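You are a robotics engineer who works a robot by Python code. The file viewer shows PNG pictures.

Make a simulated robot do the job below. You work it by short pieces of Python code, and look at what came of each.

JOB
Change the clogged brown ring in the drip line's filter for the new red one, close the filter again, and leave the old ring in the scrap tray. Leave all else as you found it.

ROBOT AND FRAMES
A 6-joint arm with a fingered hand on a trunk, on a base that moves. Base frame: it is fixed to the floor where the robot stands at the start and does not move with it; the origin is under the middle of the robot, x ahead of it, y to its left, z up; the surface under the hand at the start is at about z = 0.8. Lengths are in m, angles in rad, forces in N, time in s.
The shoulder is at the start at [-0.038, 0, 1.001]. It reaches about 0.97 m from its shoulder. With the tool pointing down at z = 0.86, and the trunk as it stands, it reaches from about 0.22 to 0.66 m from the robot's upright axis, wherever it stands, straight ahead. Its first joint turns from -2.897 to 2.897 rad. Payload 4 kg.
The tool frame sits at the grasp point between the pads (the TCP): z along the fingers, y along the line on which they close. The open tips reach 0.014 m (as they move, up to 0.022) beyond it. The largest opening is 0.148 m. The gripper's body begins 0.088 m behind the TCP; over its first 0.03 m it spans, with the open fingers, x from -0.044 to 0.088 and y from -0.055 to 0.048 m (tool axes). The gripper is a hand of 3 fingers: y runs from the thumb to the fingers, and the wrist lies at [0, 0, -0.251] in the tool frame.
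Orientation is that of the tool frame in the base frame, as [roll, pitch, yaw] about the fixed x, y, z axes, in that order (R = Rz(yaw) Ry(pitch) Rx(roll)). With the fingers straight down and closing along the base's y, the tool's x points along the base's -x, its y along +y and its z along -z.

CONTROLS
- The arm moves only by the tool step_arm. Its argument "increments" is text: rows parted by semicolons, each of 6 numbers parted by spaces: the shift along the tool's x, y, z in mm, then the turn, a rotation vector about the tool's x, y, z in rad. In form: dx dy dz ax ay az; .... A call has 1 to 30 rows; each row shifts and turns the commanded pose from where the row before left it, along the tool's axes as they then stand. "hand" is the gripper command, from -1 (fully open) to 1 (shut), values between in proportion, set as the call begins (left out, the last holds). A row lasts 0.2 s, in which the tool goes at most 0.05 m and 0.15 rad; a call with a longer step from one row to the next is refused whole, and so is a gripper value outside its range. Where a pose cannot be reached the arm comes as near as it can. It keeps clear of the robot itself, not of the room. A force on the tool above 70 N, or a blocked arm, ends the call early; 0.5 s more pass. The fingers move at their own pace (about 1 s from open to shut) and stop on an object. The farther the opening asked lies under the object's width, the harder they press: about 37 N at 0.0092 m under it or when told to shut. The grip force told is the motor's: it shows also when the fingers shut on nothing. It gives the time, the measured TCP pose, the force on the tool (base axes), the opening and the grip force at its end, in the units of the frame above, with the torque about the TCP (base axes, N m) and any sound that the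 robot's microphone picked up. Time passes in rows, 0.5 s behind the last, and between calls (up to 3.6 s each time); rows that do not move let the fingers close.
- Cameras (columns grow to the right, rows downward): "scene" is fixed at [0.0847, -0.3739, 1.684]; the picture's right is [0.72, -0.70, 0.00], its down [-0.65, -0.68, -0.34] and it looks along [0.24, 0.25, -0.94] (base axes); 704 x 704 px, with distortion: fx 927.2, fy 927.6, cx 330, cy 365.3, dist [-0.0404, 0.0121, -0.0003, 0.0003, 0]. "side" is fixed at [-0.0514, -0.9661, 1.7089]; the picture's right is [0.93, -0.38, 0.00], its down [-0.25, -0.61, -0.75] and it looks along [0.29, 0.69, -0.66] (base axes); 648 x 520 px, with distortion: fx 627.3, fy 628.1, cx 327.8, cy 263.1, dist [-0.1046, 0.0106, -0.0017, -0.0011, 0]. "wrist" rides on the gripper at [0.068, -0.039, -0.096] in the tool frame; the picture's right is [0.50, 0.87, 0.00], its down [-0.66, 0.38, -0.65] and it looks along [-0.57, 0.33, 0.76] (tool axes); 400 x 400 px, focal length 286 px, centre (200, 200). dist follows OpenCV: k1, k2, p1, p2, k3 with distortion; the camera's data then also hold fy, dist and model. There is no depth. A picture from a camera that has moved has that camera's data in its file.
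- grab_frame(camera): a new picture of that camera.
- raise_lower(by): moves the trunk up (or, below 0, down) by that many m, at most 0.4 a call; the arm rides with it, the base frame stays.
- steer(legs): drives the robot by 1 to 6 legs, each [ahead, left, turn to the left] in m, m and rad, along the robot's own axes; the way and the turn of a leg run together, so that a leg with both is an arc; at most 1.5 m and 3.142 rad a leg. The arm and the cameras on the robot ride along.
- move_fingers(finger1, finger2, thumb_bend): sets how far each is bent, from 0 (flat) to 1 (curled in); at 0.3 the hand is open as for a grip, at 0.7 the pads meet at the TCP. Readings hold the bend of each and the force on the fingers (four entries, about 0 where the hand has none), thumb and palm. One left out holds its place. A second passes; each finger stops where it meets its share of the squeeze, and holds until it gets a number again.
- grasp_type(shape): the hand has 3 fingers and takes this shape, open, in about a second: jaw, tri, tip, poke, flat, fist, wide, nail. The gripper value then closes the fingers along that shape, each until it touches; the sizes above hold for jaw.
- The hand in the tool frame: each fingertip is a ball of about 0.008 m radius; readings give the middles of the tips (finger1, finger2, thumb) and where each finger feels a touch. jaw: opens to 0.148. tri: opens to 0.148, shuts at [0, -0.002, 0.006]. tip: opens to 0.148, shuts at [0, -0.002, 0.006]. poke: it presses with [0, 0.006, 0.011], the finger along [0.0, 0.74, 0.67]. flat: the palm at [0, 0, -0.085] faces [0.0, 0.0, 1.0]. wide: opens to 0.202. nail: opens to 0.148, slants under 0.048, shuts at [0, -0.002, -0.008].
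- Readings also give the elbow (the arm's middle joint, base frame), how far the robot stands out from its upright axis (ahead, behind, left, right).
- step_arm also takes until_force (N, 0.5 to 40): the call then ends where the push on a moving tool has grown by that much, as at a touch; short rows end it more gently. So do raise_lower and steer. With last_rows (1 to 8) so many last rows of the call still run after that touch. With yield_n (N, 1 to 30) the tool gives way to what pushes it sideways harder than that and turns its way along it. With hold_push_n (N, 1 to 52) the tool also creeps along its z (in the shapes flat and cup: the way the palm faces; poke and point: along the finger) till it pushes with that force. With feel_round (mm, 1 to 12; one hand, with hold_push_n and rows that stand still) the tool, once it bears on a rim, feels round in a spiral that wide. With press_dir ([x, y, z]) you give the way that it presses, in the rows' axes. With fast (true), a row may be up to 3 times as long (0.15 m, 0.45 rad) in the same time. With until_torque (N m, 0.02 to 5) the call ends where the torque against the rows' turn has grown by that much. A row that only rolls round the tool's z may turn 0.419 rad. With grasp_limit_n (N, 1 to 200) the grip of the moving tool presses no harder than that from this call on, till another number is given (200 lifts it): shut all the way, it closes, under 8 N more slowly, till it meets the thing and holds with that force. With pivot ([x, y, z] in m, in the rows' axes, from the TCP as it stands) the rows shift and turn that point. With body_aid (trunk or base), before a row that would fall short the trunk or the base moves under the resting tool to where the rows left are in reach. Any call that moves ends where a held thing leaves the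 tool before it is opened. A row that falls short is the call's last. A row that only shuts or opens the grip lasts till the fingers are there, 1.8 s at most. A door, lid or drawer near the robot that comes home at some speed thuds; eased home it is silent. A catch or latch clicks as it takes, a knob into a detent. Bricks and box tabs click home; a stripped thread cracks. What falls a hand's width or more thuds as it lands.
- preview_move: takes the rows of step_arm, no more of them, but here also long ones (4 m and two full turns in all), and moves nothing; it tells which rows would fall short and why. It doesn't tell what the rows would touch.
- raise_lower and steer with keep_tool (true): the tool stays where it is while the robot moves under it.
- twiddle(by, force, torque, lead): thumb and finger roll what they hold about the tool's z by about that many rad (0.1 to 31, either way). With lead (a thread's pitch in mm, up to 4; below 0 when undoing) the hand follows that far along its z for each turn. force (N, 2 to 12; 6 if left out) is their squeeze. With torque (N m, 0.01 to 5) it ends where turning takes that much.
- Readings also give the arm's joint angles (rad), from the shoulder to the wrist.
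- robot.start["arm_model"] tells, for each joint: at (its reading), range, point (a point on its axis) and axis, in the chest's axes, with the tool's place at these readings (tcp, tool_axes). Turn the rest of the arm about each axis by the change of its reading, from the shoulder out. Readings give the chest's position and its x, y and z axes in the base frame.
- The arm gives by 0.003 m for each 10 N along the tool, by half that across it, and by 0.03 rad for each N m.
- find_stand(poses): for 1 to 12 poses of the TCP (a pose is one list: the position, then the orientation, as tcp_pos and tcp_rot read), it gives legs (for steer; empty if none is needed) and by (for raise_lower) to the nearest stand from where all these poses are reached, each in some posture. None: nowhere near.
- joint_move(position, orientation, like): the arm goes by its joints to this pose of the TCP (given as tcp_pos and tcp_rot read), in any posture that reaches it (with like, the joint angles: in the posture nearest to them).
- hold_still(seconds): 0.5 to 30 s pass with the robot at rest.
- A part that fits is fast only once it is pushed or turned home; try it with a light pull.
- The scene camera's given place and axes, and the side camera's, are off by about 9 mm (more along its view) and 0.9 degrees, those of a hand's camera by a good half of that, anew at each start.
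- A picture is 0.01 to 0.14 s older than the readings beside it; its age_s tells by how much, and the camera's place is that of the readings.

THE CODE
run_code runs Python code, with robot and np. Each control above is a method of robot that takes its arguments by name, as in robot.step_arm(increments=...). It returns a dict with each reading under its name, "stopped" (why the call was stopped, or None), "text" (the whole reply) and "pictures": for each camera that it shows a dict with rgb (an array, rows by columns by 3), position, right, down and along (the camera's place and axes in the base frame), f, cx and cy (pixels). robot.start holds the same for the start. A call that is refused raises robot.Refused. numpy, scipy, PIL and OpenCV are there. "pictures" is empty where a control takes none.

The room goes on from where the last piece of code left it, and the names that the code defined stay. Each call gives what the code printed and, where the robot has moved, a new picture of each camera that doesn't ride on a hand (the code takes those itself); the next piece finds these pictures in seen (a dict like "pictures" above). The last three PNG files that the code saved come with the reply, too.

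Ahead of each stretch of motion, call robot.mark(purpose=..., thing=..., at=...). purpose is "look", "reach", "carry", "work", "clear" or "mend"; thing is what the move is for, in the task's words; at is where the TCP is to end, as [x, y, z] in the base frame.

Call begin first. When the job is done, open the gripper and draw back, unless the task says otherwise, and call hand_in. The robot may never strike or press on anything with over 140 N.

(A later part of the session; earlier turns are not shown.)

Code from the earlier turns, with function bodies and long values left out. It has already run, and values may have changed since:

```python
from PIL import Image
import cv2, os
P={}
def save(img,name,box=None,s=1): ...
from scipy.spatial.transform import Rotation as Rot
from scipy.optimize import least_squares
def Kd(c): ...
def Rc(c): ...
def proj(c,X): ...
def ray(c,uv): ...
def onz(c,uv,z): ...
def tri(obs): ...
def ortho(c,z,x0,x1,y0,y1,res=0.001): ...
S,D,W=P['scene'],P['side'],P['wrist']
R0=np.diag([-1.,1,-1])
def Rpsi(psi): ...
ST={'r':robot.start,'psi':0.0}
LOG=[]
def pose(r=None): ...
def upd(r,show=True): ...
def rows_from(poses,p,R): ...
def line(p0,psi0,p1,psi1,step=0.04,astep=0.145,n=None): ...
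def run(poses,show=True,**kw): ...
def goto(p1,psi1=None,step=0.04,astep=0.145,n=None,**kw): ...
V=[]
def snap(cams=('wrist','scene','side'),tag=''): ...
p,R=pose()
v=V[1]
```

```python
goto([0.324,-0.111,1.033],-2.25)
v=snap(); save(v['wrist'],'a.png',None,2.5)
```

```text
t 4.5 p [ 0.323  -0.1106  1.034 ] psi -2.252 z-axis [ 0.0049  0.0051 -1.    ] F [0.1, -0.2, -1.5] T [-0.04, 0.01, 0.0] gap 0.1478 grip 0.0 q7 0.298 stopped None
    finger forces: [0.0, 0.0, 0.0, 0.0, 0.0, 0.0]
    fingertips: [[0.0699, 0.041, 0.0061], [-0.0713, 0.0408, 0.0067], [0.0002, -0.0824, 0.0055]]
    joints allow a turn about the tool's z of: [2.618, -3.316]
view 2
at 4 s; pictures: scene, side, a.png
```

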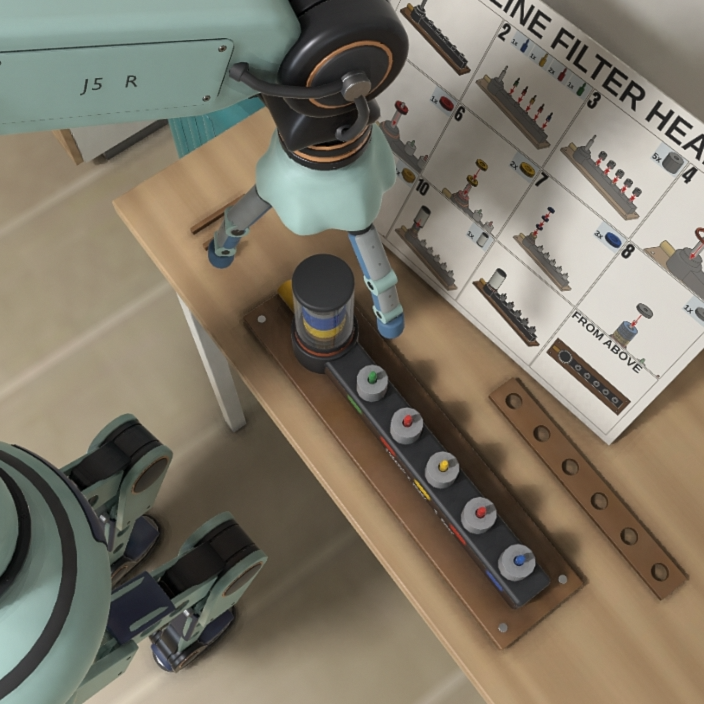

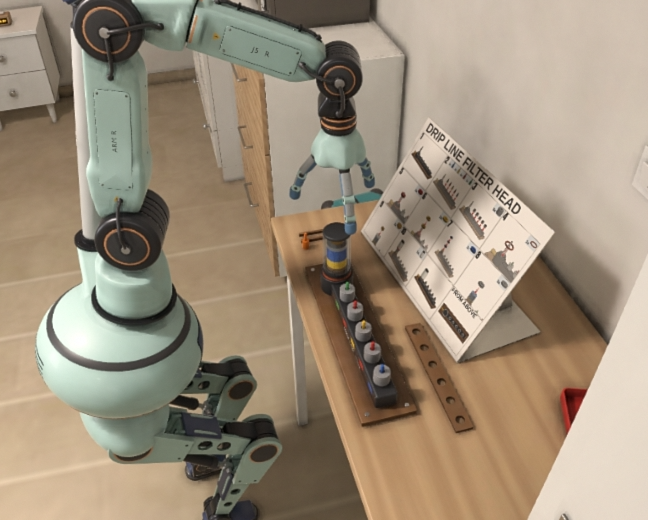

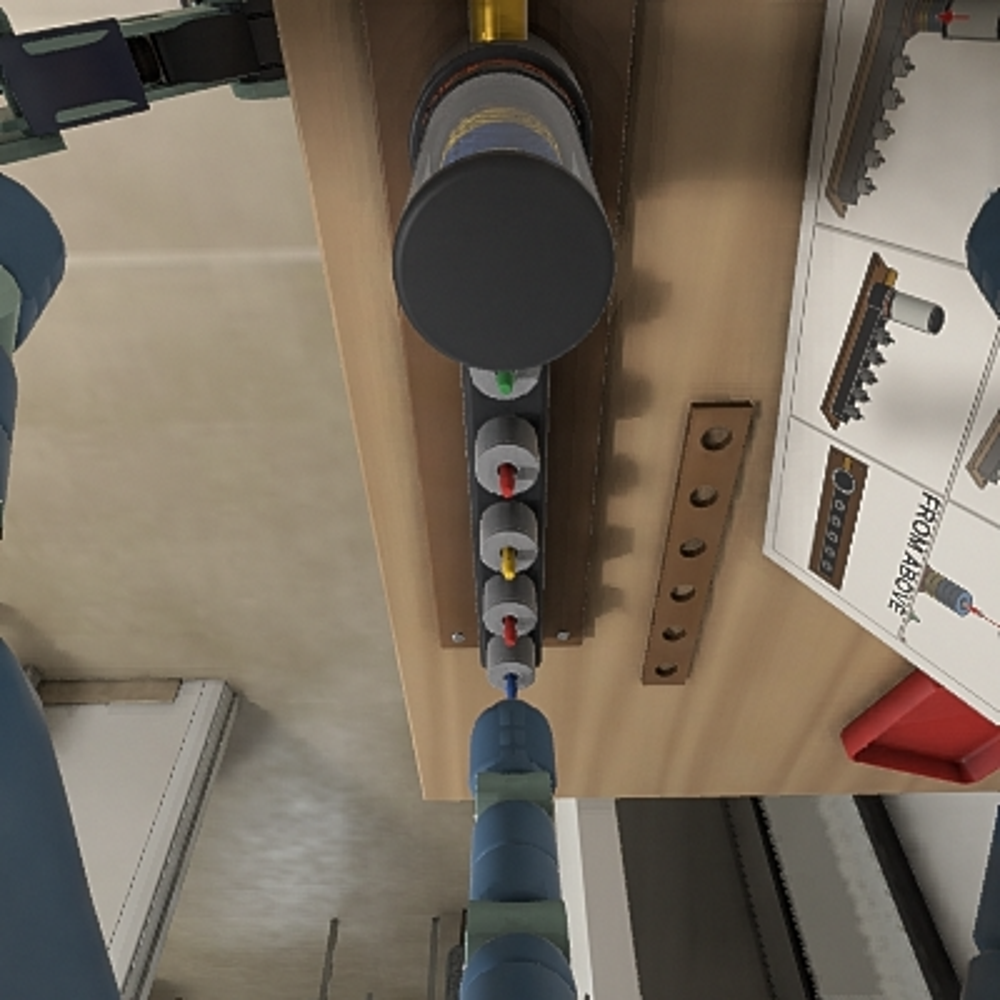

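```python
def reds(c):
    hsv=cv2.cvtColor(np.ascontiguousarray(c['rgb']),cv2.COLOR_RGB2HSV)
    m=(((hsv[...,0]<6)|(hsv[...,0]>170))&(hsv[...,1]>130)&(hsv[...,2]>50)).astype(np.uint8)
    n,l,s,ce=cv2.connectedComponentsWithStats(m)
    return [(int(ce[i][0]),int(ce[i][1]),int(s[i,4])) for i in range(1,n) if s[i,4]>=6]
for i,v in enumerate(V):
    for c in ['scene','side','wrist']: print(i,c,reds(v[c]))
avg=lambda cam,n=6: np.mean([robot.grab_frame(camera=cam)['pictures'][cam]['rgb'].astype(float) for _ in range(n)],0)
a=avg('side'); save(a,'a.png',(460,220,648,450),5); save(a,'b.png',None,2)
a=avg('wrist'); save(a,'c.png',(300,230,400,340),9)
```

```text
0 scene [(561, 76, 15), (446, 102, 82), (519, 99, 8), (398, 103, 20), (404, 109, 22), (527, 108, 7), (535, 116, 6), (543, 125, 7), (598, 161, 6), (606, 170, 6), (614, 179, 7), (623, 189, 6), (465, 191, 6), (632, 198, 7), (417, 224, 6), (540, 224, 6), (534, 232, 7), (691, 255, 8), (406, 420, 65), (387, 446, 66), (480, 512, 71), (456, 534, 88)]
0 side [(420, 191, 10), (354, 303, 27), (344, 322, 12), (372, 344, 27), (360, 364, 22), (570, 403, 633)]
0 wrist [(40, 194, 8), (36, 204, 7), (118, 209, 7), (31, 213, 8), (112, 224, 6), (185, 257, 15), (191, 259, 13), (150, 276, 55), (51, 291, 9), (61, 296, 12), (72, 300, 10), (81, 305, 8), (91, 309, 8)]
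1 scene [(561, 76, 13), (446, 102, 79), (519, 99, 8), (401, 106, 45), (527, 108, 7), (535, 116, 6), (543, 125, 7), (598, 161, 7), (606, 170, 6), (614, 179, 7), (623, 189, 6), (632, 198, 7), (540, 224, 6), (534, 232, 7), (691, 255, 8), (406, 420, 64), (387, 446, 67), (480, 512, 70), (457, 534, 83)]
1 side [(420, 191, 10), (354, 303, 26), (344, 322, 13), (372, 344, 27), (360, 364, 21), (570, 403, 629)]
1 wrist [(353, 87, 10), (390, 148, 11), (153, 180, 57), (128, 237, 46), (365, 233, 6), (255, 314, 1616), (392, 312, 7), (383, 316, 7)]
2 scene [(561, 76, 15), (446, 102, 76), (519, 99, 8), (398, 104, 22), (404, 109, 22), (527, 108, 8), (535, 116, 6), (543, 125, 7), (598, 161, 6), (606, 170, 6), (474, 176, 6), (614, 179, 7), (623, 189, 6), (465, 191, 6), (632, 198, 7), (417, 224, 6), (540, 224, 6), (534, 232, 8), (691, 255, 8), (406, 420, 63), (387, 446, 70), (480, 512, 70), (457, 534, 84)]
2 side [(420, 191, 9), (354, 303, 26), (344, 322, 10), (372, 344, 27), (360, 364, 20), (570, 403, 628)]
2 wrist [(378, 6, 16), (202, 192, 56), (203, 252, 39), (369, 293, 1829)]
at 4 s; pictures: a.png, b.png, c.png
```

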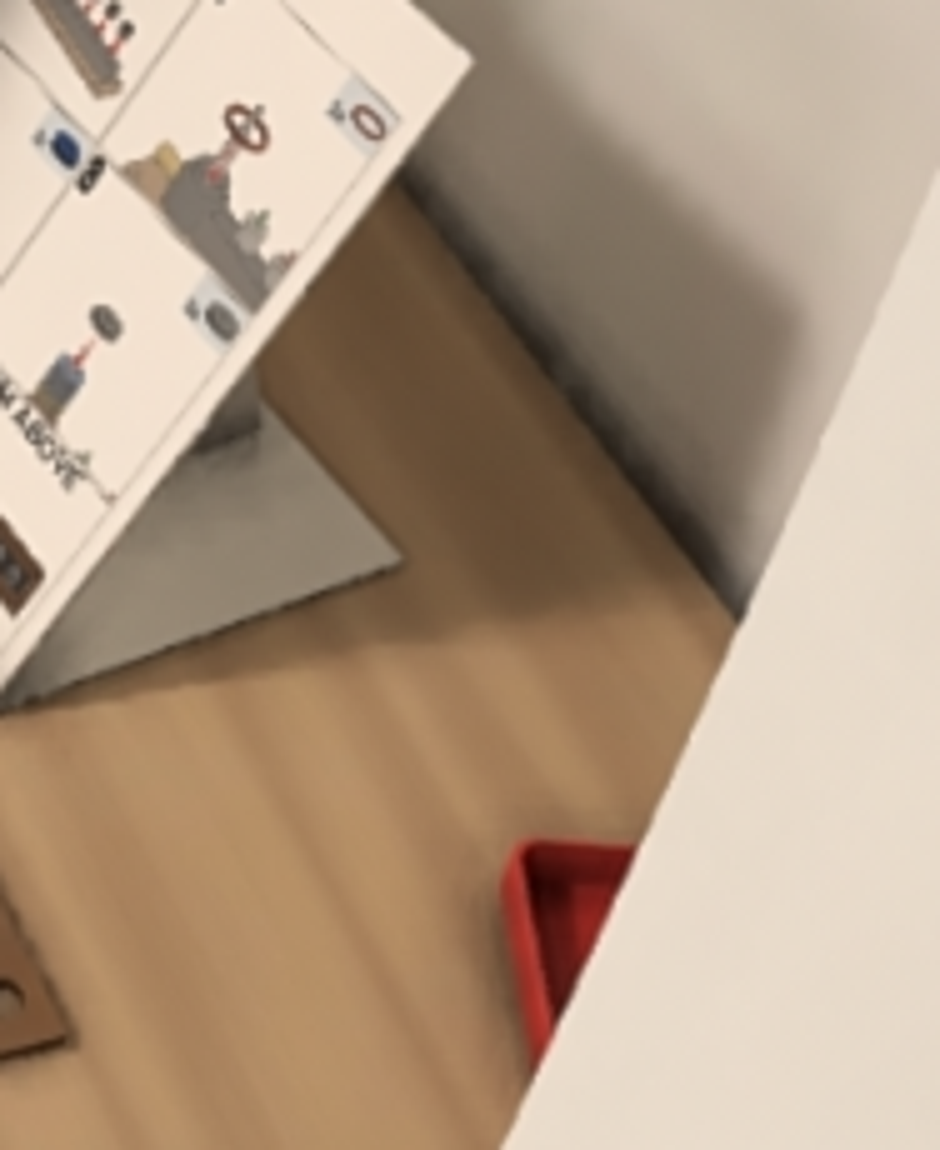

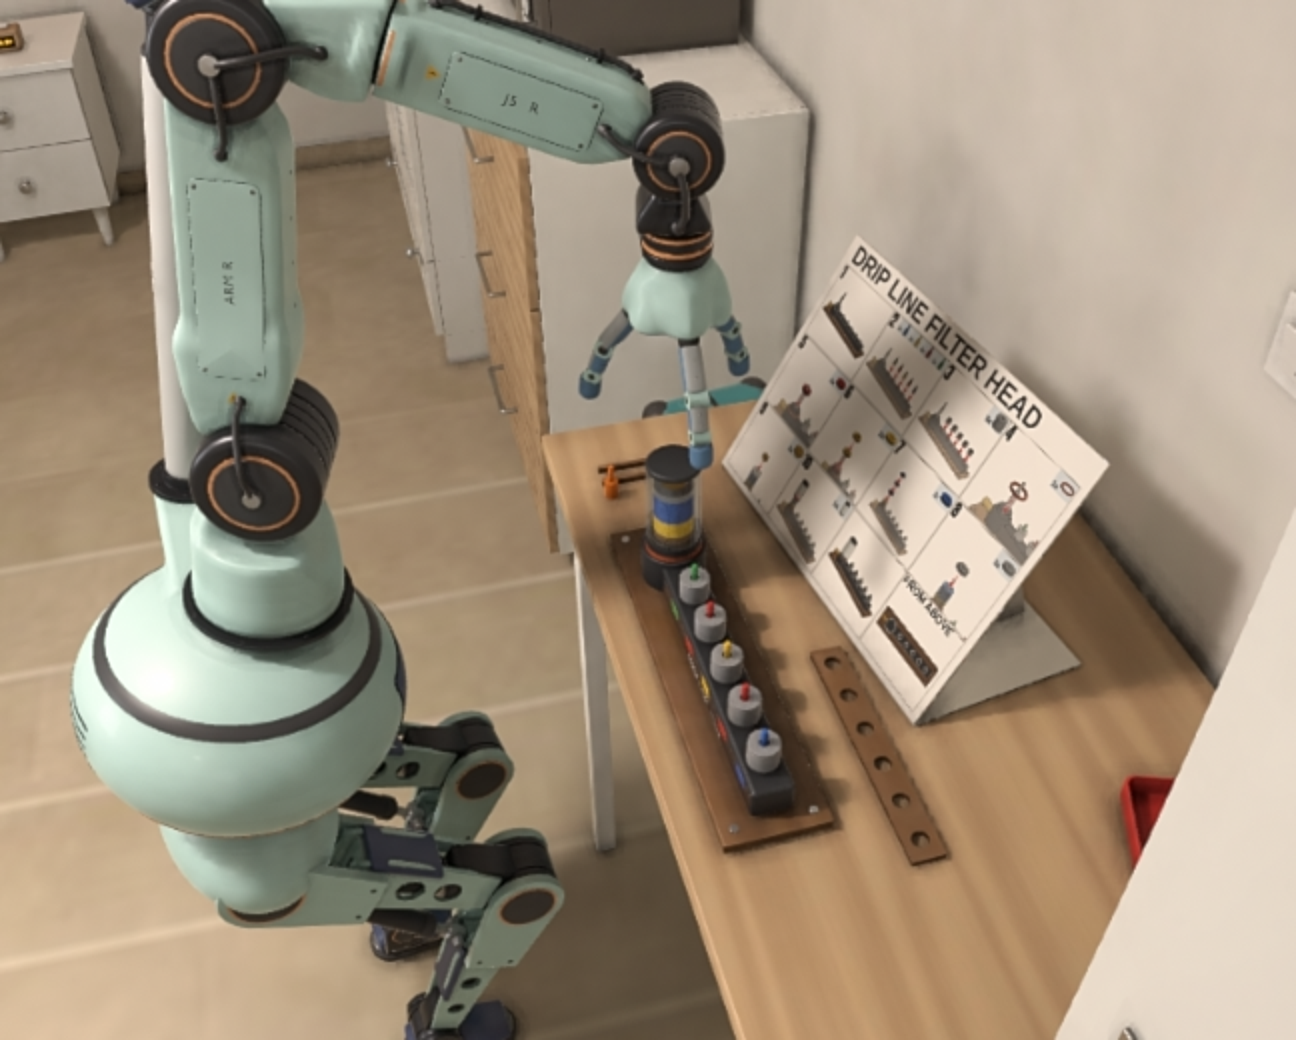

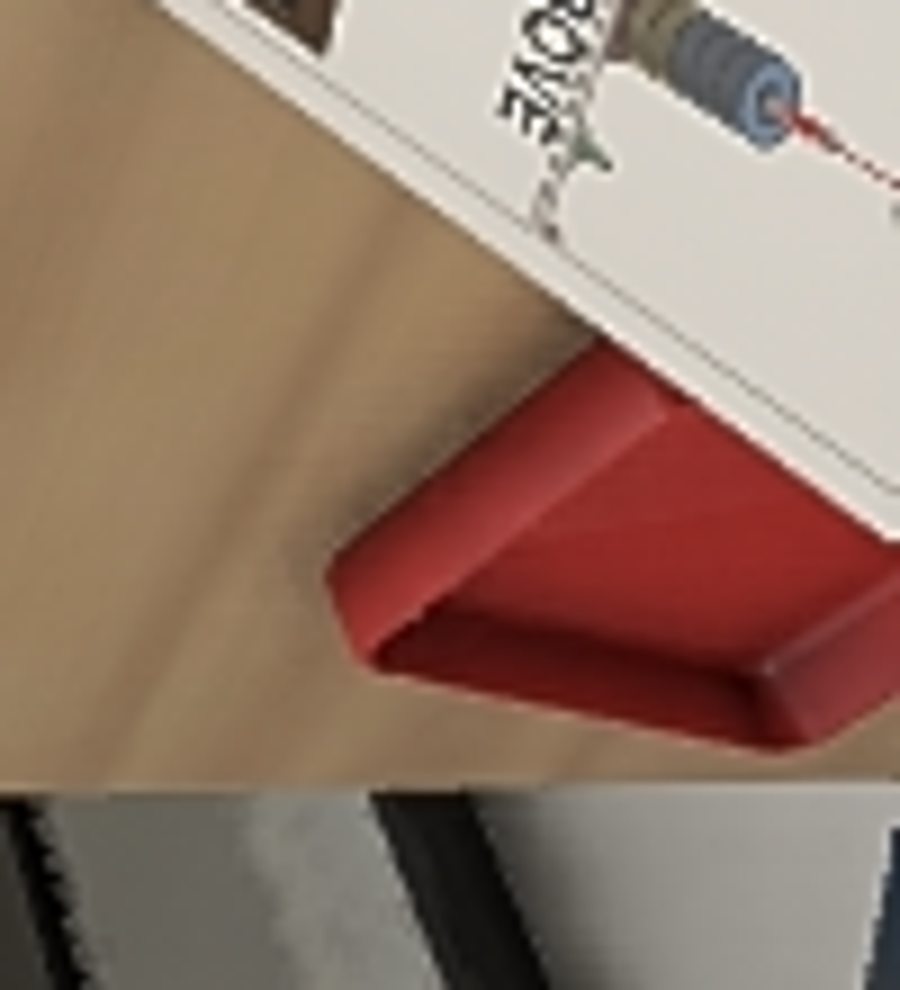

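```python
# nominal wrist mount
def mount_of(v):
    p,R=pose(v['r']); c=v['wrist']
    return R.T@(c['position']-p),Rc(c)@R
for v in V: print(mount_of(v)[0],mount_of(v)[1].ravel())
# board plane, rough
def W25(x,y): return (x/2.5,y/2.5)
print(tri([(V[1]['wrist'],W25(568,596)),(V[2]['wrist'],W25(763,551)),(V[0]['scene'],(611,445)),(V[0]['side'],(270+657/3.5,100+918/3.5))]))
print(tri([(V[0]['wrist'],W25(620,448)),(V[0]['side'],(270+318/3.5,100+461/3.5))]))
print(tri([(V[0]['wrist'],W25(378,688)),(V[0]['scene'],(446,102.5)),(V[0]['side'],(420.3,191.5))]))
print(tri([(V[1]['wrist'],W25(867,715)),(V[0]['scene'],(613,240)),(V[0]['side'],(270+711/3.5,100+523/3.5))]))
```

```text
[ 0.068  -0.0395 -0.0972] [ 0.4996  0.8663 -0.0006 -0.6557  0.3777 -0.6537 -0.5661  0.327   0.7567]
[ 0.0683 -0.0405 -0.0971] [ 0.501   0.8655 -0.0007 -0.6553  0.3787 -0.6536 -0.5654  0.3279  0.7568]
[ 0.0689 -0.0393 -0.0952] [ 0.5006  0.8656  0.0032 -0.6527  0.3799 -0.6555 -0.5686  0.3261  0.7552]
(array([ 0.4512, -0.3803,  0.8081]), [array([-2. ,  1.2]), array([0.3, 3. ]), array([ -8.5, -13.1]), array([1.6, 5.5])])
(array([0.4429, 0.0409, 0.8193]), [array([-0.2,  0.4]), array([-0.3,  0.2])])
(array([ 0.5211, -0.0651,  0.972 ]), [array([-8.1,  0.1]), array([-8.1, -8.5]), array([-0.8,  2.6])])
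(array([ 0.5327, -0.2595,  0.9618]), [array([-5.7,  3.9]), array([ -7.6, -13.3]), array([1.9, 4.4])])
at 4 s; pictures: none, as the robot has not moved
```

```python
for v in V:
    c=v['wrist']; print(c['position'],c['right'],c['down'],c['along'], v['r']['tcp_pos'],v['r']['tcp_rot'], v['r']['chest position'], v['r']['robot x, y, heading'])
# board-plane rectification
O=np.array([0.451,0.05,0.802]); ey=np.array([0,-1.,0]); eu=np.array([0.075,0,0.16]); eu/=np.linalg.norm(eu)
def rect(c,O,e1,e2,w,h,res):
    a=np.arange(0,w,res); b=np.arange(h,0,-res); A,B=np.meshgrid(a,b)
    X=O+A[...,None]*e1+B[...,None]*e2
    uv=proj(c,X.reshape(-1,3)).astype(np.float32).reshape(A.shape+(2,))
    dep=(X-c['position'])@Rc(c)[2]
    uv[dep<0.02]=-10
    return cv2.remap(np.ascontiguousarray(c['rgb']).astype(np.uint8),uv[...,0],uv[...,1],cv2.INTER_CUBIC),uv
ims=[rect(c,O,ey,eu,0.46,0.36,0.0008)[0] for c in [V[0]['wrist'],V[1]['wrist'],V[2]['wrist'],V[1]['scene'],V[1]['side'],V[0]['scene']]]
save(np.vstack([np.hstack(ims[:3]),np.hstack(ims[3:])]),'a.png')
```

```text
[ 0.2617 -0.1435  1.153 ] [-0.4991  0.8666  0.0001] [0.6559 0.3777 0.6535] [ 0.5663  0.3262 -0.757 ] [0.3297, -0.1041, 1.0558] [-3.141, 0.0, 3.141] [-0.0669, 0.0002, 1.0068] [0.0008, -0.0012, 0.003]
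[ 0.3013 -0.0345  1.1365] [ 0.9568  0.2907 -0.0017] [ 0.2208 -0.7233  0.6543] [ 0.189  -0.6264 -0.7562] [0.325, -0.1104, 1.0395] [-3.14, 0.002, 1.341] [-0.0669, 0.0002, 1.0068] [0.0008, -0.0012, 0.003]
[ 0.3354 -0.0328  1.1297] [ 0.9878 -0.1558  0.0008] [-0.1188 -0.7496  0.6511] [-0.1008 -0.6432 -0.759 ] [0.323, -0.1106, 1.034] [3.141, -0.007, 0.89] [-0.0669, 0.0002, 1.0068] [0.0008, -0.0012, 0.003]
at 4 s; pictures: a.png
```

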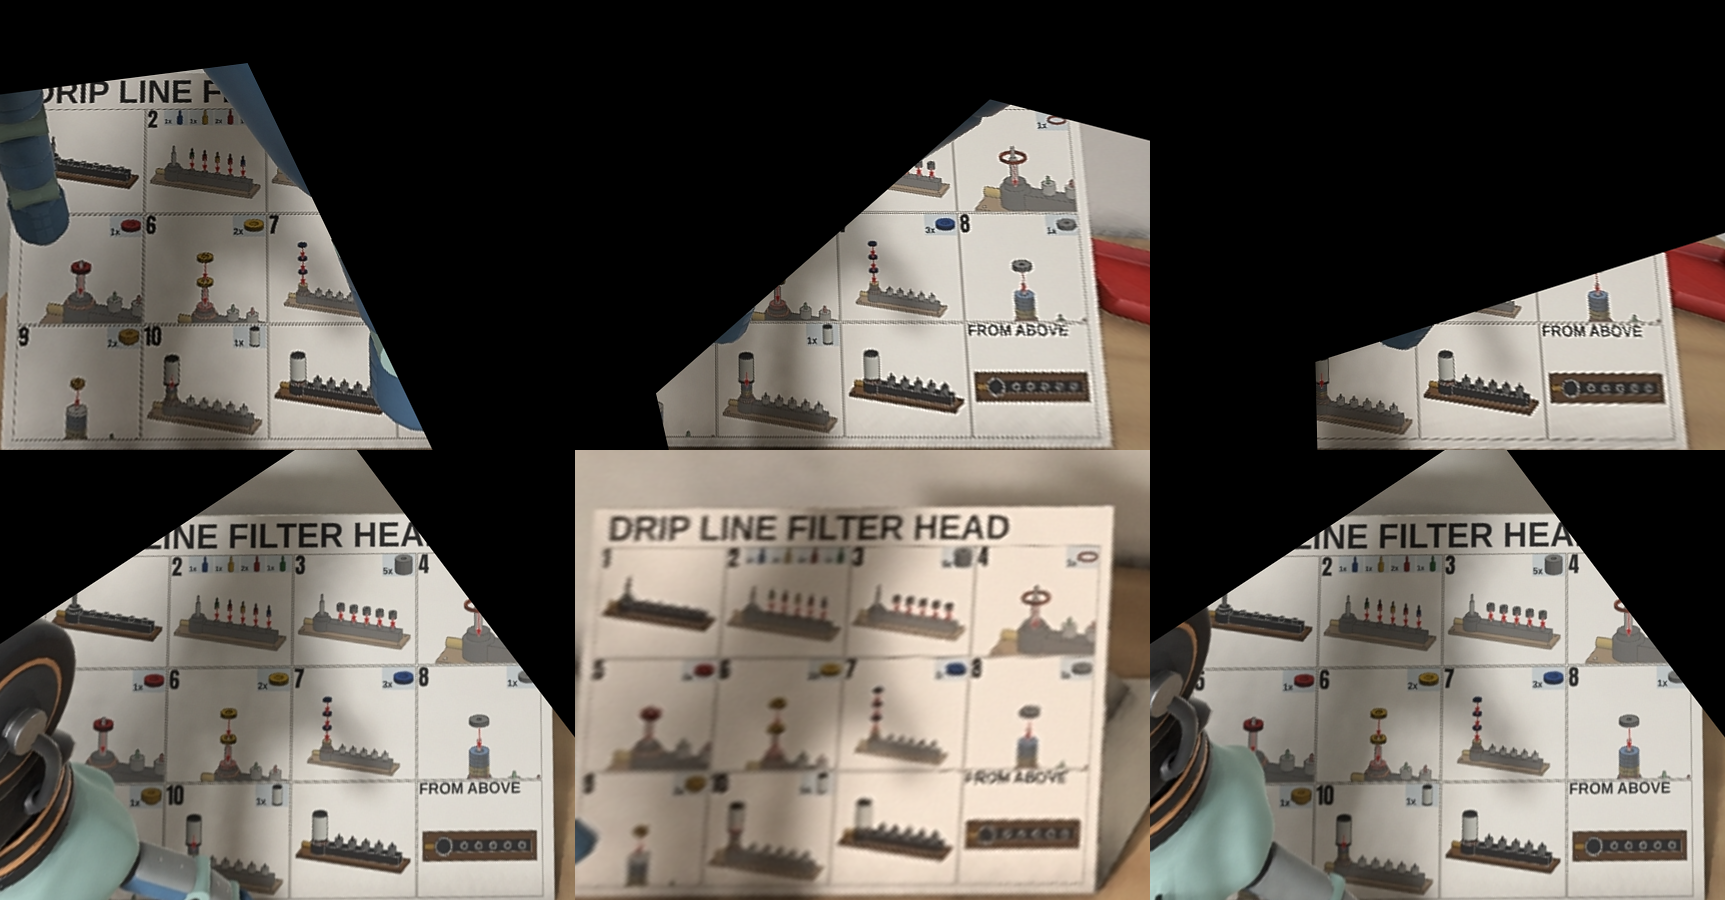

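```python
MPOS=np.array([0.068,-0.0393,-0.096])
_a=np.array([-0.5663*0+-np.hypot(0.5663,0.3262)*np.cos(np.pi/6),np.hypot(0.5663,0.3262)*0.5,0.757]);_a/=np.linalg.norm(_a)
_r=np.array([0.5,np.sqrt(3)/2,0]); MROT=np.array([_r,np.cross(_a,_r),_a])
def tool_of(c):
    R=Rc(c).T@MROT; return np.array(c['position'])-R@MPOS,R
for v in V: p,R=tool_of(v['wrist']); print(p,R[:,2])
cams=[(0,'wrist'),(1,'wrist'),(2,'wrist'),(1,'scene'),(1,'side')]
RI=[rect(V[i][c],O-0.02*eu-0.02*ey,ey,eu,0.50,0.36,0.0008) for i,c in cams]
G=[cv2.GaussianBlur(cv2.cvtColor(r[0],cv2.COLOR_RGB2GRAY).astype(np.float32),(0,0),1.5) for r in RI]
G=[g-cv2.GaussianBlur(g,(0,0),8) for g in G]
def match(g0,g1,x,y,h=16,s=30):
    if min(x,y)<h or x+h>=g0.shape[1] or y+h>=g0.shape[0]: return None
    t=g0[y-h:y+h+1,x-h:x+h+1]; x0=max(0,x-h-s);y0=max(0,y-h-s)
    w=g1[y0:y+h+s+1,x0:x+h+s+1]
    m=cv2.matchTemplate(w,t,cv2.TM_CCOEFF_NORMED); _,mx,_,(a,b)=cv2.minMaxLoc(m)
    if mx<0.85 or a in(0,m.shape[1]-1) or b in (0,m.shape[0]-1): return None
    da=0.5*(m[b,a-1]-m[b,a+1])/(m[b,a-1]-2*m[b,a]+m[b,a+1]); db=0.5*(m[b-1,a]-m[b+1,a])/(m[b-1,a]-2*m[b,a]+m[b+1,a])
    return x0+a+h+da,y0+b+h+db
def samp(uv,x,y): return np.array([cv2.getRectSubPix(np.ascontiguousarray(uv[...,k]),(1,1),(float(x),float(y)))[0,0] for k in range(2)])
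TR=[]
for ref in [3,0,1]:
    pts=cv2.goodFeaturesToTrack(G[ref],120,0.05,18,blockSize=11)[:,0].astype(int)
    for x,y in pts:
        if (RI[ref][0][max(0,y-17):y+17,max(0,x-17):x+17].sum(2)==0).any(): continue
        ob=[(cams[ref],samp(RI[ref][1],x,y))]
        for j in range(5):
            if j==ref: continue
            m=match(G[ref],G[j],x,y)
            if m: ob.append((cams[j],samp(RI[j][1],*m)))
        if len(ob)>=3: TR.append({'obs':ob,'board':True})
print(len(TR))
w0,w1,w2,sc,sd=cams
def T(*o): TR.append({'obs':[(a,np.array(b,float)-0.5) for a,b in o],'board':False})
T((sc,(170+367/4,170+597/4)),(sd,(280+261/8,200+555/8)),(w0,W25(672,130)))
T((sc,(503,628.5)),(sd,(270+339/3.5,100+1101/3.5)),(w1,W25(251,584)),(w2,W25(458,637)))
T((sc,(563.5,579.5)),(sd,(270+480/3.5,100+1066/3.5)),(w1,W25(358,616)),(w2,W25(563,636)))
T((sc,(513.5,401.5)),(sd,(270+511/3.5,100+811/3.5)),(w0,W25(40,88)),(w1,W25(570,481)),(w2,W25(716,438)))
T((sc,(660.5,572.5)),(sd,(270+665/3.5,100+1117/3.5)),(w1,W25(438,675)),(w2,W25(666,670)))
T((sc,(150+693/4,150+526/4)),(sd,(280+456/8,200+250/8)),(w0,W25(516,230)),(w1,W25(512,256)),(w2,W25(504,264)))
T((sc,(112.5,203)),(sd,(260+68/6,170+288/6)))
def adj(c,d,wrist=False):
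    c2=dict(c); R=Rc(c)
    if wrist:
        p,Rt=tool_of(c); c2['position']=np.array(c['position'])+Rt@d[:3]
    else: c2['position']=np.array(c['position'])+d[:3]
    R2=Rot.from_rotvec(d[3:6]).as_matrix()@R
    c2['right'],c2['down'],c2['along']=R2; return c2
CAL={'wrist':np.zeros(6),'scene':np.zeros(6),'side':np.zeros(6)}
def C(v,name,cal=None): return adj(v[name],(cal or CAL)[name],name=='wrist')
from scipy.sparse import lil_matrix
def BA(TR,extra=None):
    X0=np.array([tri([(C(V[i],n),uv) for (i,n),uv in t['obs']])[0] for t in TR])
    keys=sorted({k for t in TR for k,_ in t['obs']})
    idx={k:np.array([j for j,t in enumerate(TR) if any(kk==k for kk,_ in t['obs'])]) for k in keys}
    uvs={k:np.array([uv for t in TR for kk,uv in t['obs'] if kk==k]) for k in keys}
    sig=np.r_[[0.003]*3,[0.005]*3,[0.007]*3,[0.009]*3,[0.007]*3,[0.009]*3]
    def f(x):
        cal={'wrist':x[:6],'scene':x[6:12],'side':x[12:18]}; X=x[18:].reshape(-1,3)
        r=[((proj(C(V[k[0]],k[1],cal),X[idx[k]])-uvs[k])/0.5).ravel() for k in keys]
        r=np.concatenate(r); r=np.sign(r)*np.sqrt(2*np.log1p(r*r/2))
        return np.r_[r,x[:18]/sig]
    x0=np.r_[CAL['wrist'],CAL['scene'],CAL['side'],X0.ravel()]
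    m=len(f(x0)); Sp=lil_matrix((m,len(x0))); Sp[:,:18]=1; row=0
    for k in keys:
        for j in idx[k]: Sp[row:row+2,18+3*j:21+3*j]=1; row+=2
    from scipy.optimize._numdiff import approx_derivative
    s=least_squares(f,x0,jac=lambda x:approx_derivative(f,x,sparsity=Sp,abs_step=1e-6).toarray(),max_nfev=60,x_scale=0.01)
    x=s.x; CAL.update({'wrist':x[:6],'scene':x[6:12],'side':x[12:18]}); X=x[18:].reshape(-1,3)
    cov=np.linalg.inv(s.jac.T@s.jac); print('sd',np.sqrt(np.diag(cov))[:18])
    for k in keys: e=proj(C(V[k[0]],k[1]),X[idx[k]])-uvs[k]; print(k,len(e),np.median(np.linalg.norm(e,axis=1)).round(2))
    print(CAL); return X
X=BA(TR); print(X[-7:])
```

```text
[ 0.3297 -0.1043  1.057 ] [-0.      0.0001 -1.    ]
[ 0.324  -0.1098  1.0406] [-0.0013 -0.0015 -1.    ]
[ 0.3233 -0.1101  1.0335] [ 0.0013  0.003  -1.    ]
181
sd [0.0005 0.0005 0.0027 0.0011 0.0025 0.0028 0.0025 0.0024 0.0036 0.0024 0.0022 0.0034 0.0042 0.0051 0.0042 0.0022 0.0031 0.003 ]
(0, 'wrist') 144 0.31
(1, 'scene') 167 0.16
(1, 'side') 163 0.17
(1, 'wrist') 148 0.45
(2, 'wrist') 105 0.68
{'wrist': array([-0.0019, -0.0029,  0.0013,  0.0009, -0.0086,  0.0002]), 'scene': array([ 0.001 ,  0.0096,  0.0008, -0.0103,  0.004 , -0.0021]), 'side': array([-0.0037, -0.0025,  0.0031,  0.005 , -0.0037, -0.0027])}
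[[ 0.2951 -0.041   0.8161]
 [ 0.2458 -0.4185  0.8139]
 [ 0.3183 -0.4279  0.8154]
 [ 0.4167 -0.2788  0.8088]
 [ 0.3897 -0.4875  0.8091]
 [ 0.3233 -0.1047  0.9533]
 [ 0.2757  0.181   0.8013]]
at 4 s; pictures: none, as the robot has not moved
```

```python
def H(gap): return float(np.clip(1-2*gap/0.148,-1,1))
def circ(cx,cy,z,r,n=120):
    t=np.linspace(0,2*np.pi,n); return np.stack([cx+r*np.cos(t),cy+r*np.sin(t),np.full(n,z)],1)
def over(c,curves,name=None,box=None,s=3,cols=[(0,255,0),(255,0,255),(0,255,255),(255,255,0),(255,128,0),(255,255,255)]):
    img=np.asarray(c['rgb']).astype(np.uint8); box=box or (0,0,img.shape[1],img.shape[0])
    im=np.array(Image.fromarray(img).crop(box).resize((int((box[2]-box[0])*s),int((box[3]-box[1])*s)),Image.BICUBIC))
    for k,X in enumerate(curves):
        for u in (proj(c,X)+0.5-np.array(box[:2]))*s:
            if np.all(np.abs(u)<1e4): cv2.circle(im,(int(round(u[0]-.5)),int(round(u[1]-.5))),1,cols[k%len(cols)],-1)
    if name: save(im,name)
    return im
def true_pose():
    return tool_of(robot.grab_frame(camera='wrist')['pictures']['wrist'])
def pose_now():
    return true_pose()
def run(poses,show=True,start=None,**kw):
    p,R=start or true_pose(); rows=rows_from(poses,p,R)
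    assert len(rows)<=30,len(rows)
    r=upd(robot.step_arm(increments='; '.join(rows),**kw),show)
    p,R=true_pose(); M=R@R0.T; a=np.arctan2(M[1,0],M[0,0]); ST['psi']=a+2*np.pi*np.round((ST['psi']-a)/(2*np.pi)); ST['p']=p
    if show: print('    true',p,'psi %.3f'%ST['psi'],'z',R[:,2],'aim',poses[-1][0])
    return r
def goto(p1,psi1=None,step=0.04,astep=0.145,n=None,**kw):
    p,R=true_pose(); psi1=ST['psi'] if psi1 is None else psi1
    return run(line(p,ST['psi'],p1,psi1,step,astep,n),start=(p,R),**kw)
goto([0.3233,-0.1047,0.99],-4.65,hand=H(0.085))
v=snap()
cv=[circ(0.3233,-0.1047,0.951,0.0265)]
save(np.hstack([over(C(V[i],'wrist'),cv,box=(100,0,300,240),s=2.5) for i in range(4)]),'a.png')
save(v['wrist'],'b.png',None,2.5)
```

```text
t 8.4 p [ 0.3231 -0.1061  0.9895] psi -4.648 z-axis [-0.0018  0.0039 -1.    ] F [0.4, 0.7, 0.0] T [-0.02, 0.02, -0.01] gap 0.0847 grip 0.0 q7 2.714 stopped None
    finger forces: [0.1, 0.0, 0.0, 0.0, 0.1, 0.1]
    fingertips: [[0.043, 0.025, 0.0059], [-0.0428, 0.0252, 0.0065], [0.0002, -0.05, 0.0063]]
    joints allow a turn about the tool's z of: [0.175, -5.585]
    true [ 0.3222 -0.1056  0.9895] psi -4.647 z [ 0.0007  0.0038 -1.    ] aim [ 0.3233 -0.1047  0.99  ]
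view 3
at 8 s; pictures: scene, side, a.png, b.png
```

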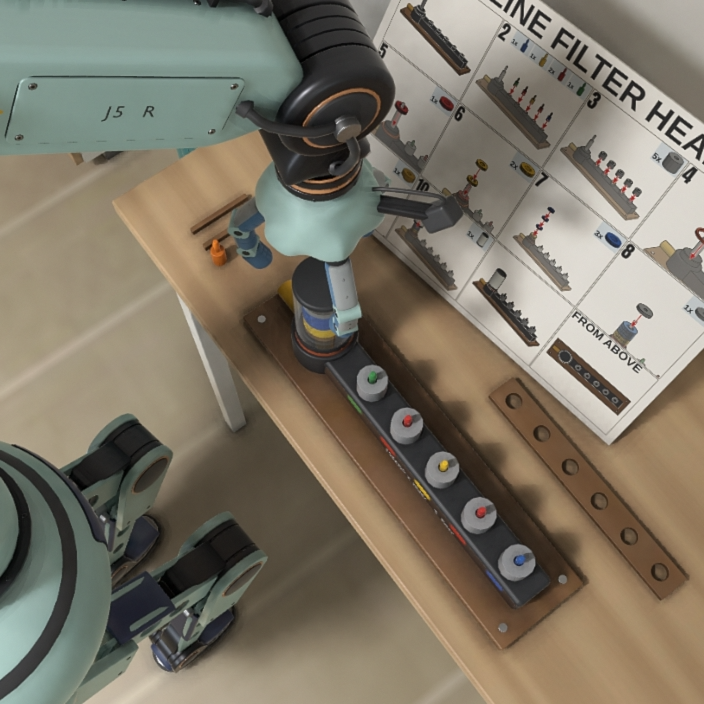

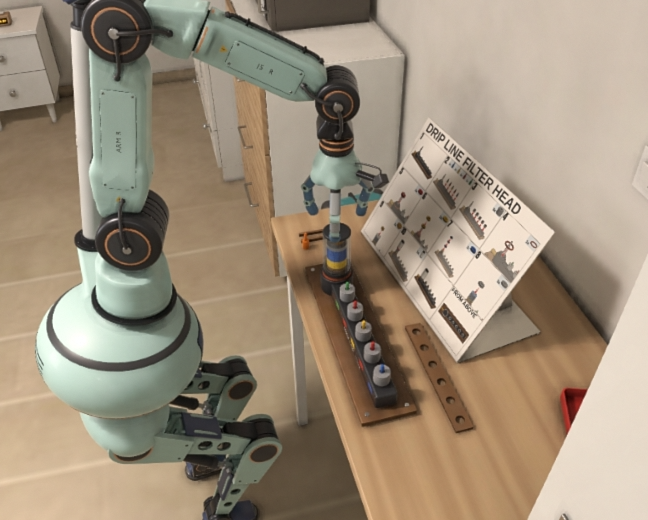

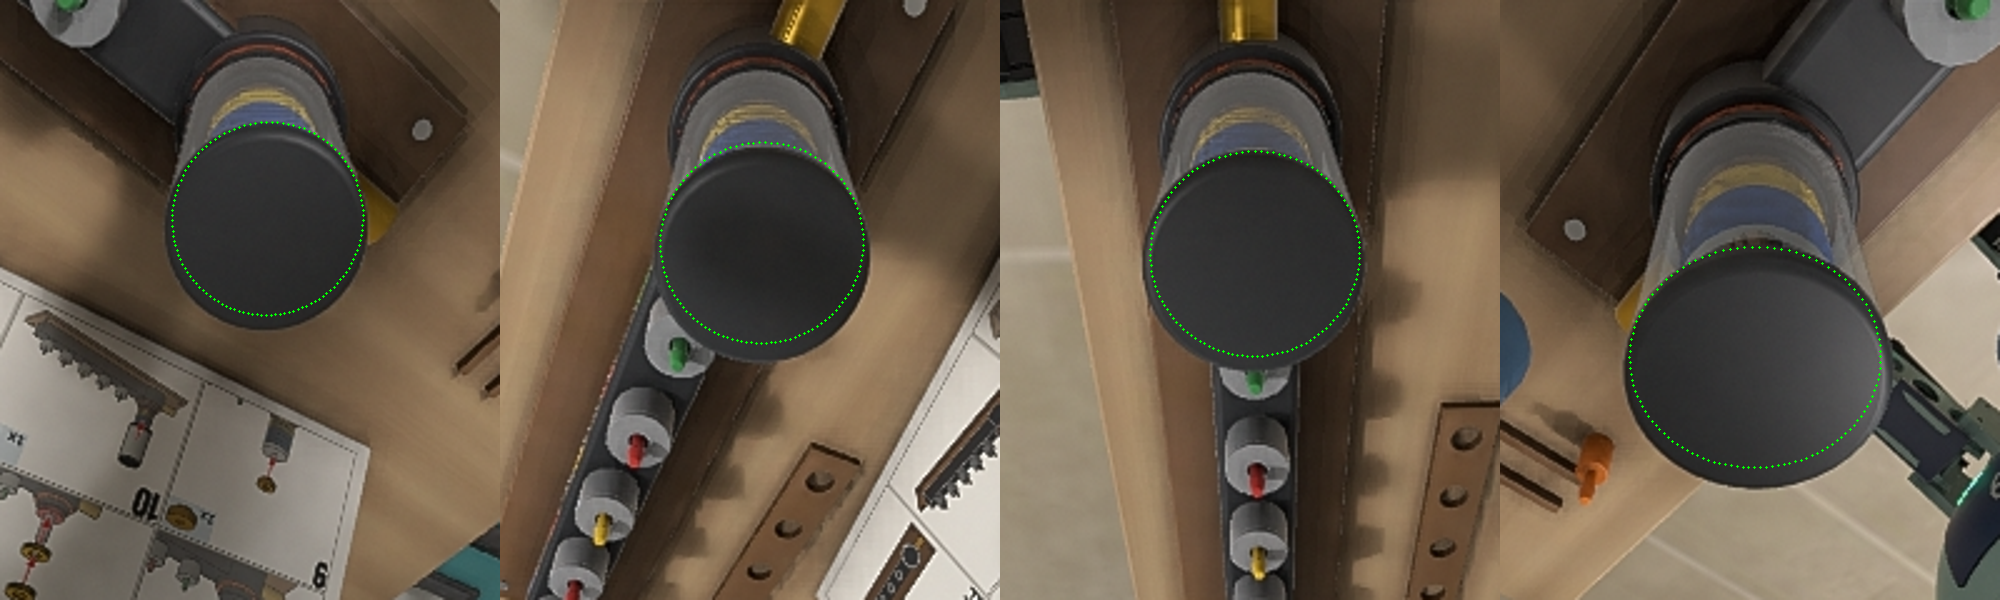

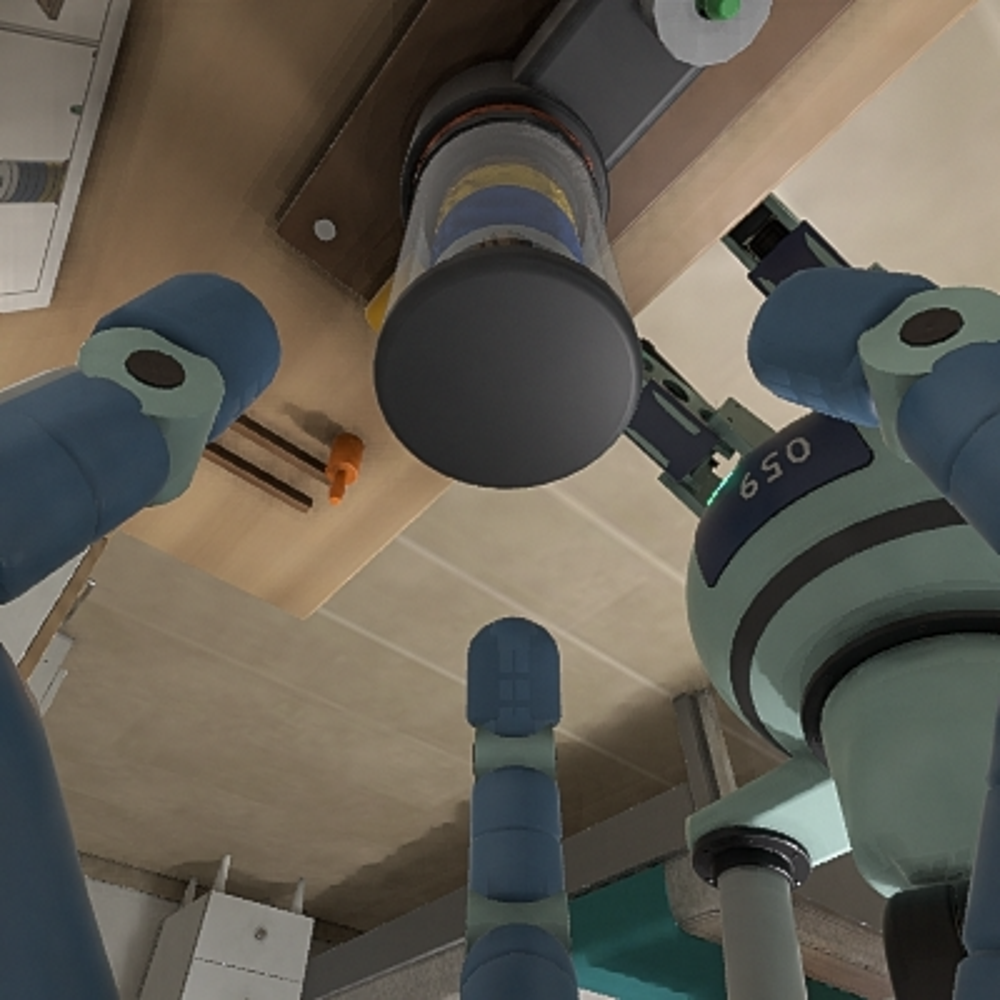

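```python
def fitcirc(views,c0,z,r,angs=None,free=(0,1,2,3),w=5,sign=0):
    # fit a horizontal circle to the strongest radial edge; angs = range about the direction away from the camera
    x=np.array([c0[0],c0[1],z,r],float)
    for it in range(3):
        data=[]
        for c in views:
            img=cv2.GaussianBlur(np.asarray(c['rgb']).astype(np.float32),(0,0),0.7)
            a0=np.arctan2(x[1]-c['position'][1],x[0]-c['position'][0])
            for t in a0+(angs if angs is not None else np.linspace(-1.4,1.4,40)):
                e=np.array([np.cos(t),np.sin(t),0]); tn=np.array([-e[1],e[0],0]); X=np.r_[x[:3]]+x[3]*e
                u,u2,u3=proj(c,[X,X+1e-3*tn,X+1e-3*e]); d=u2-u; nrm=np.array([d[1],-d[0]]);nrm/=np.linalg.norm(nrm)
                if nrm@(u3-u)<0: nrm=-nrm
                s=np.arange(-w,w+.01,0.25); pts=(u+s[:,None]*nrm).astype(np.float32)
                pr=cv2.remap(img,pts[None,:,0],pts[None,:,1],cv2.INTER_LINEAR)[0]
                g=np.linalg.norm(pr[4:]-pr[:-4],axis=1); k=np.argmax(g)
                if g[k]<6 or k in(0,len(g)-1): continue
                m=slice(max(0,k-3),k+4); s0=(g[m]**2*s[2:-2][m]).sum()/(g[m]**2).sum()
                data.append((c,t,u+s0*nrm,nrm))
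        def f(y):
            xx=x.copy(); xx[list(free)]=y
            return np.array([(proj(c,xx[:3]+xx[3]*np.array([np.cos(t),np.sin(t),0]))[0]-u)@n for c,t,u,n in data])
        s=least_squares(f,x[list(free)],loss='cauchy',f_scale=0.5,x_scale=1e-3); x[list(free)]=s.x; w=max(2.5,w*0.6)
    return x,np.median(np.abs(s.fun)).round(2),len(data)
print(fitcirc([C(V[i],'wrist') for i in range(4)],(0.3233,-0.1047),0.956,0.0275))
for i in range(4): print(fitcirc([C(V[i],'wrist')],(0.3233,-0.1047),0.956,0.0275,free=(0,1,3)))
```

```text
(array([ 0.3235, -0.1054,  0.9583,  0.0276]), np.float64(0.29), 150)
(array([ 0.3248, -0.1046,  0.956 ,  0.0276]), np.float64(0.09), 40)
(array([ 0.3238, -0.1066,  0.956 ,  0.0278]), np.float64(0.17), 38)
(array([ 0.323, -0.105,  0.956,  0.028]), np.float64(0.19), 38)
(array([ 0.3222, -0.1042,  0.956 ,  0.0277]), np.float64(0.09), 40)
at 8 s; pictures: none, as the robot has not moved
```

```python
AX=np.array([0.3235,-0.1052])
goto([AX[0],AX[1],0.942],-4.7,step=0.017,hand=H(0.075))
def still(n=1,**kw): 
    r=upd(robot.step_arm(increments='; '.join(['0 0 0 0 0 0']*n),**kw)); p,R=true_pose(); print('    true',p,'z',R[:,2]); return r
v=snap(('wrist',)); save(v['wrist'],'a.png',None,2)
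still(1,hand=1,grasp_limit_n=25)
v=snap(('wrist',)); save(v['wrist'],'b.png',None,2)
```

```text
t 9.5 p [ 0.3243 -0.1055  0.942 ] psi -4.700 z-axis [-0.0025 -0.005  -1.    ] F [-0.7, 0.1, -0.1] T [-0.01, 0.01, 0.01] gap 0.0743 grip 0.1 q7 2.775 stopped None
    finger forces: [0.0, 0.0, 0.0, 0.0, 0.0, 0.0]
    fingertips: [[0.0394, 0.0233, 0.0053], [-0.0386, 0.0231, 0.0061], [0.0001, -0.0462, 0.0058]]
    joints allow a turn about the tool's z of: [0.175, -5.76]
    true [ 0.3242 -0.106   0.9427] psi -4.698 z [-0.0012 -0.0043 -1.    ] aim [ 0.3235 -0.1052  0.942 ]
view 4
t 11.2 p [ 0.3256 -0.1063  0.9416] psi -4.699 z-axis [-0.0025 -0.004  -1.    ] F [1.6, -0.5, -0.7] T [0.01, -0.01, 0.05] gap 0.0474 grip 25.1 q7 2.773 stopped None
    mean force: [0.39, 0.04, 0.02]
    finger forces: [21.3, 22.1, 0.0, 0.0, 23.6, 0.0]
    fingertips: [[0.0261, 0.0151, 0.0045], [-0.0285, 0.0172, 0.005], [0.0002, -0.0299, 0.0053]]
    touch: [[0.0225, 0.0139, 0.0044], [-0.0244, 0.0142, 0.0052], [0.0007, -0.0248, 0.006]]
    joints allow a turn about the tool's z of: [0.175, -5.76]
    true [ 0.3248 -0.1038  0.9425] z [-0.0021 -0.0046 -1.    ]
view 5
at 11 s; pictures: scene, side, a.png, b.png
```

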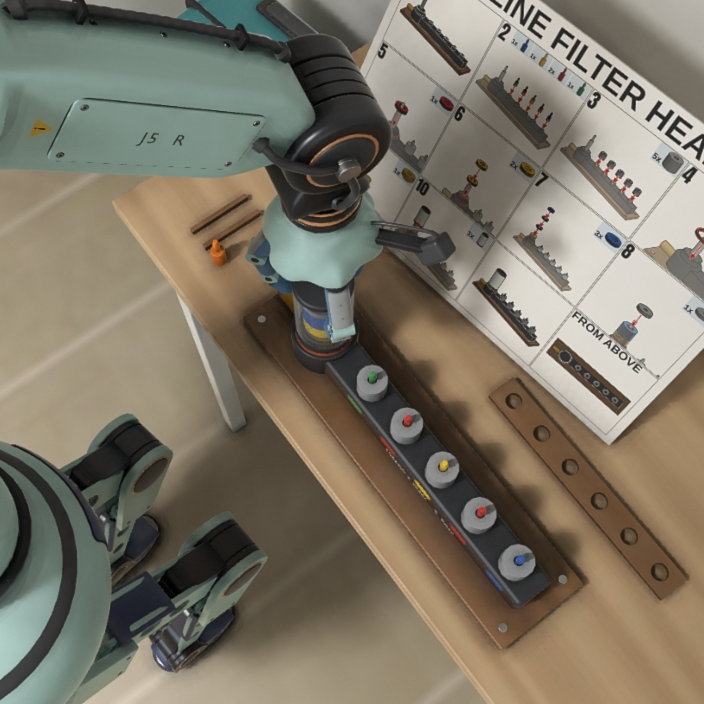

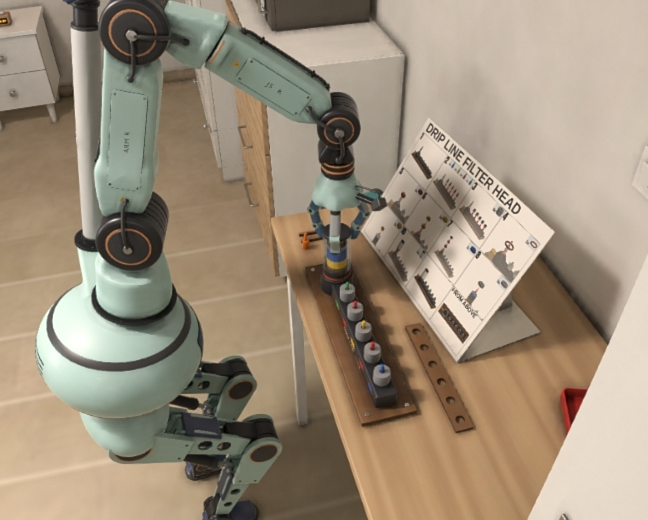

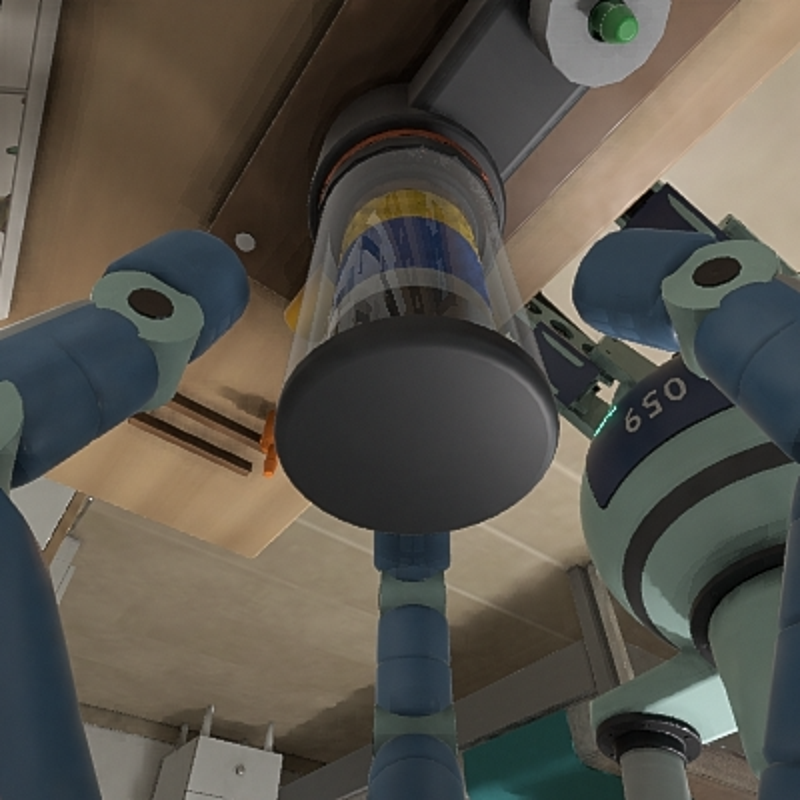

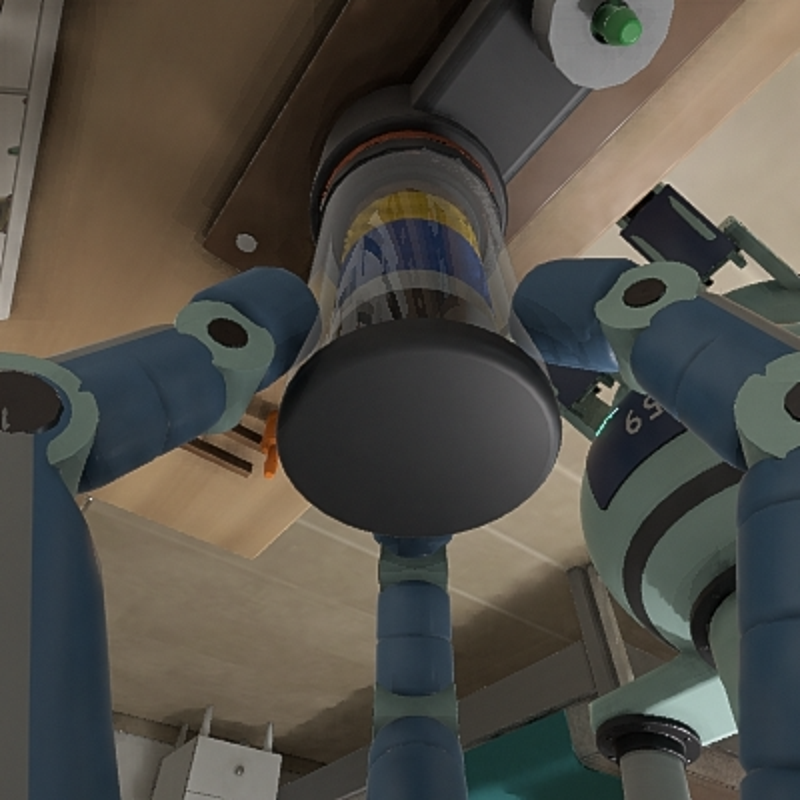

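```python
for i in range(3):
    r=robot.grab_frame(camera='wrist'); print({k:v for k,v in r.items() if k not in('pictures',)}); print(tool_of(r['pictures']['wrist'])[0])
print(ST['r']['text'])
```

```text
{'stopped': None, 'text': 'taken', 'taken': ''}
[ 0.3248 -0.1038  0.9425]
{'stopped': None, 'text': 'taken', 'taken': ''}
[ 0.3248 -0.1038  0.9425]
{'stopped': None, 'text': 'taken', 'taken': ''}
[ 0.3248 -0.1038  0.9425]
time_s: 11.2
tcp_pos: [0.3256, -0.1063, 0.9416]
tcp_rot: [3.139, -0.004, -1.557]
wrist_force: [1.6, -0.5, -0.7]
mean force: [0.39, 0.04, 0.02]
wrist_torque: [0.01, -0.01, 0.05]
finger_gap: 0.0474
grasp_force: 25.1
shape: jaw
bend: [0.58, 0.57, 0.58]
finger forces: [21.3, 22.1, 0.0, 0.0, 23.6, 0.0]
fingertips: [[0.0261, 0.0151, 0.0045], [-0.0285, 0.0172, 0.005], [0.0002, -0.0299, 0.0053]]
touch: [[0.0225, 0.0139, 0.0044], [-0.0244, 0.0142, 0.0052], [0.0007, -0.0248, 0.006]]
joint angles: [0.318, -0.082, 0.0, 2.105, 0.07, 0.93, 2.773]
elbow: [0.0432, -0.0011, 1.3697]
joints allow a turn about the tool's z of: [0.175, -5.76]
trunk travel left (down, up): [-0.15, 0.167]
robot x, y, heading: [0.0008, -0.0012, 0.003]
stands out: [0.396, 0.316, 0.347, 0.26]
chest position: [-0.0667, 0.0002, 1.0068]
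chest axes: [[0.9806, 0.0, -0.1962], [0.0, 1.0, 0.0], [0.1962, 0.0, 0.9806]]
at 11 s; pictures: none, as the robot has not moved
```

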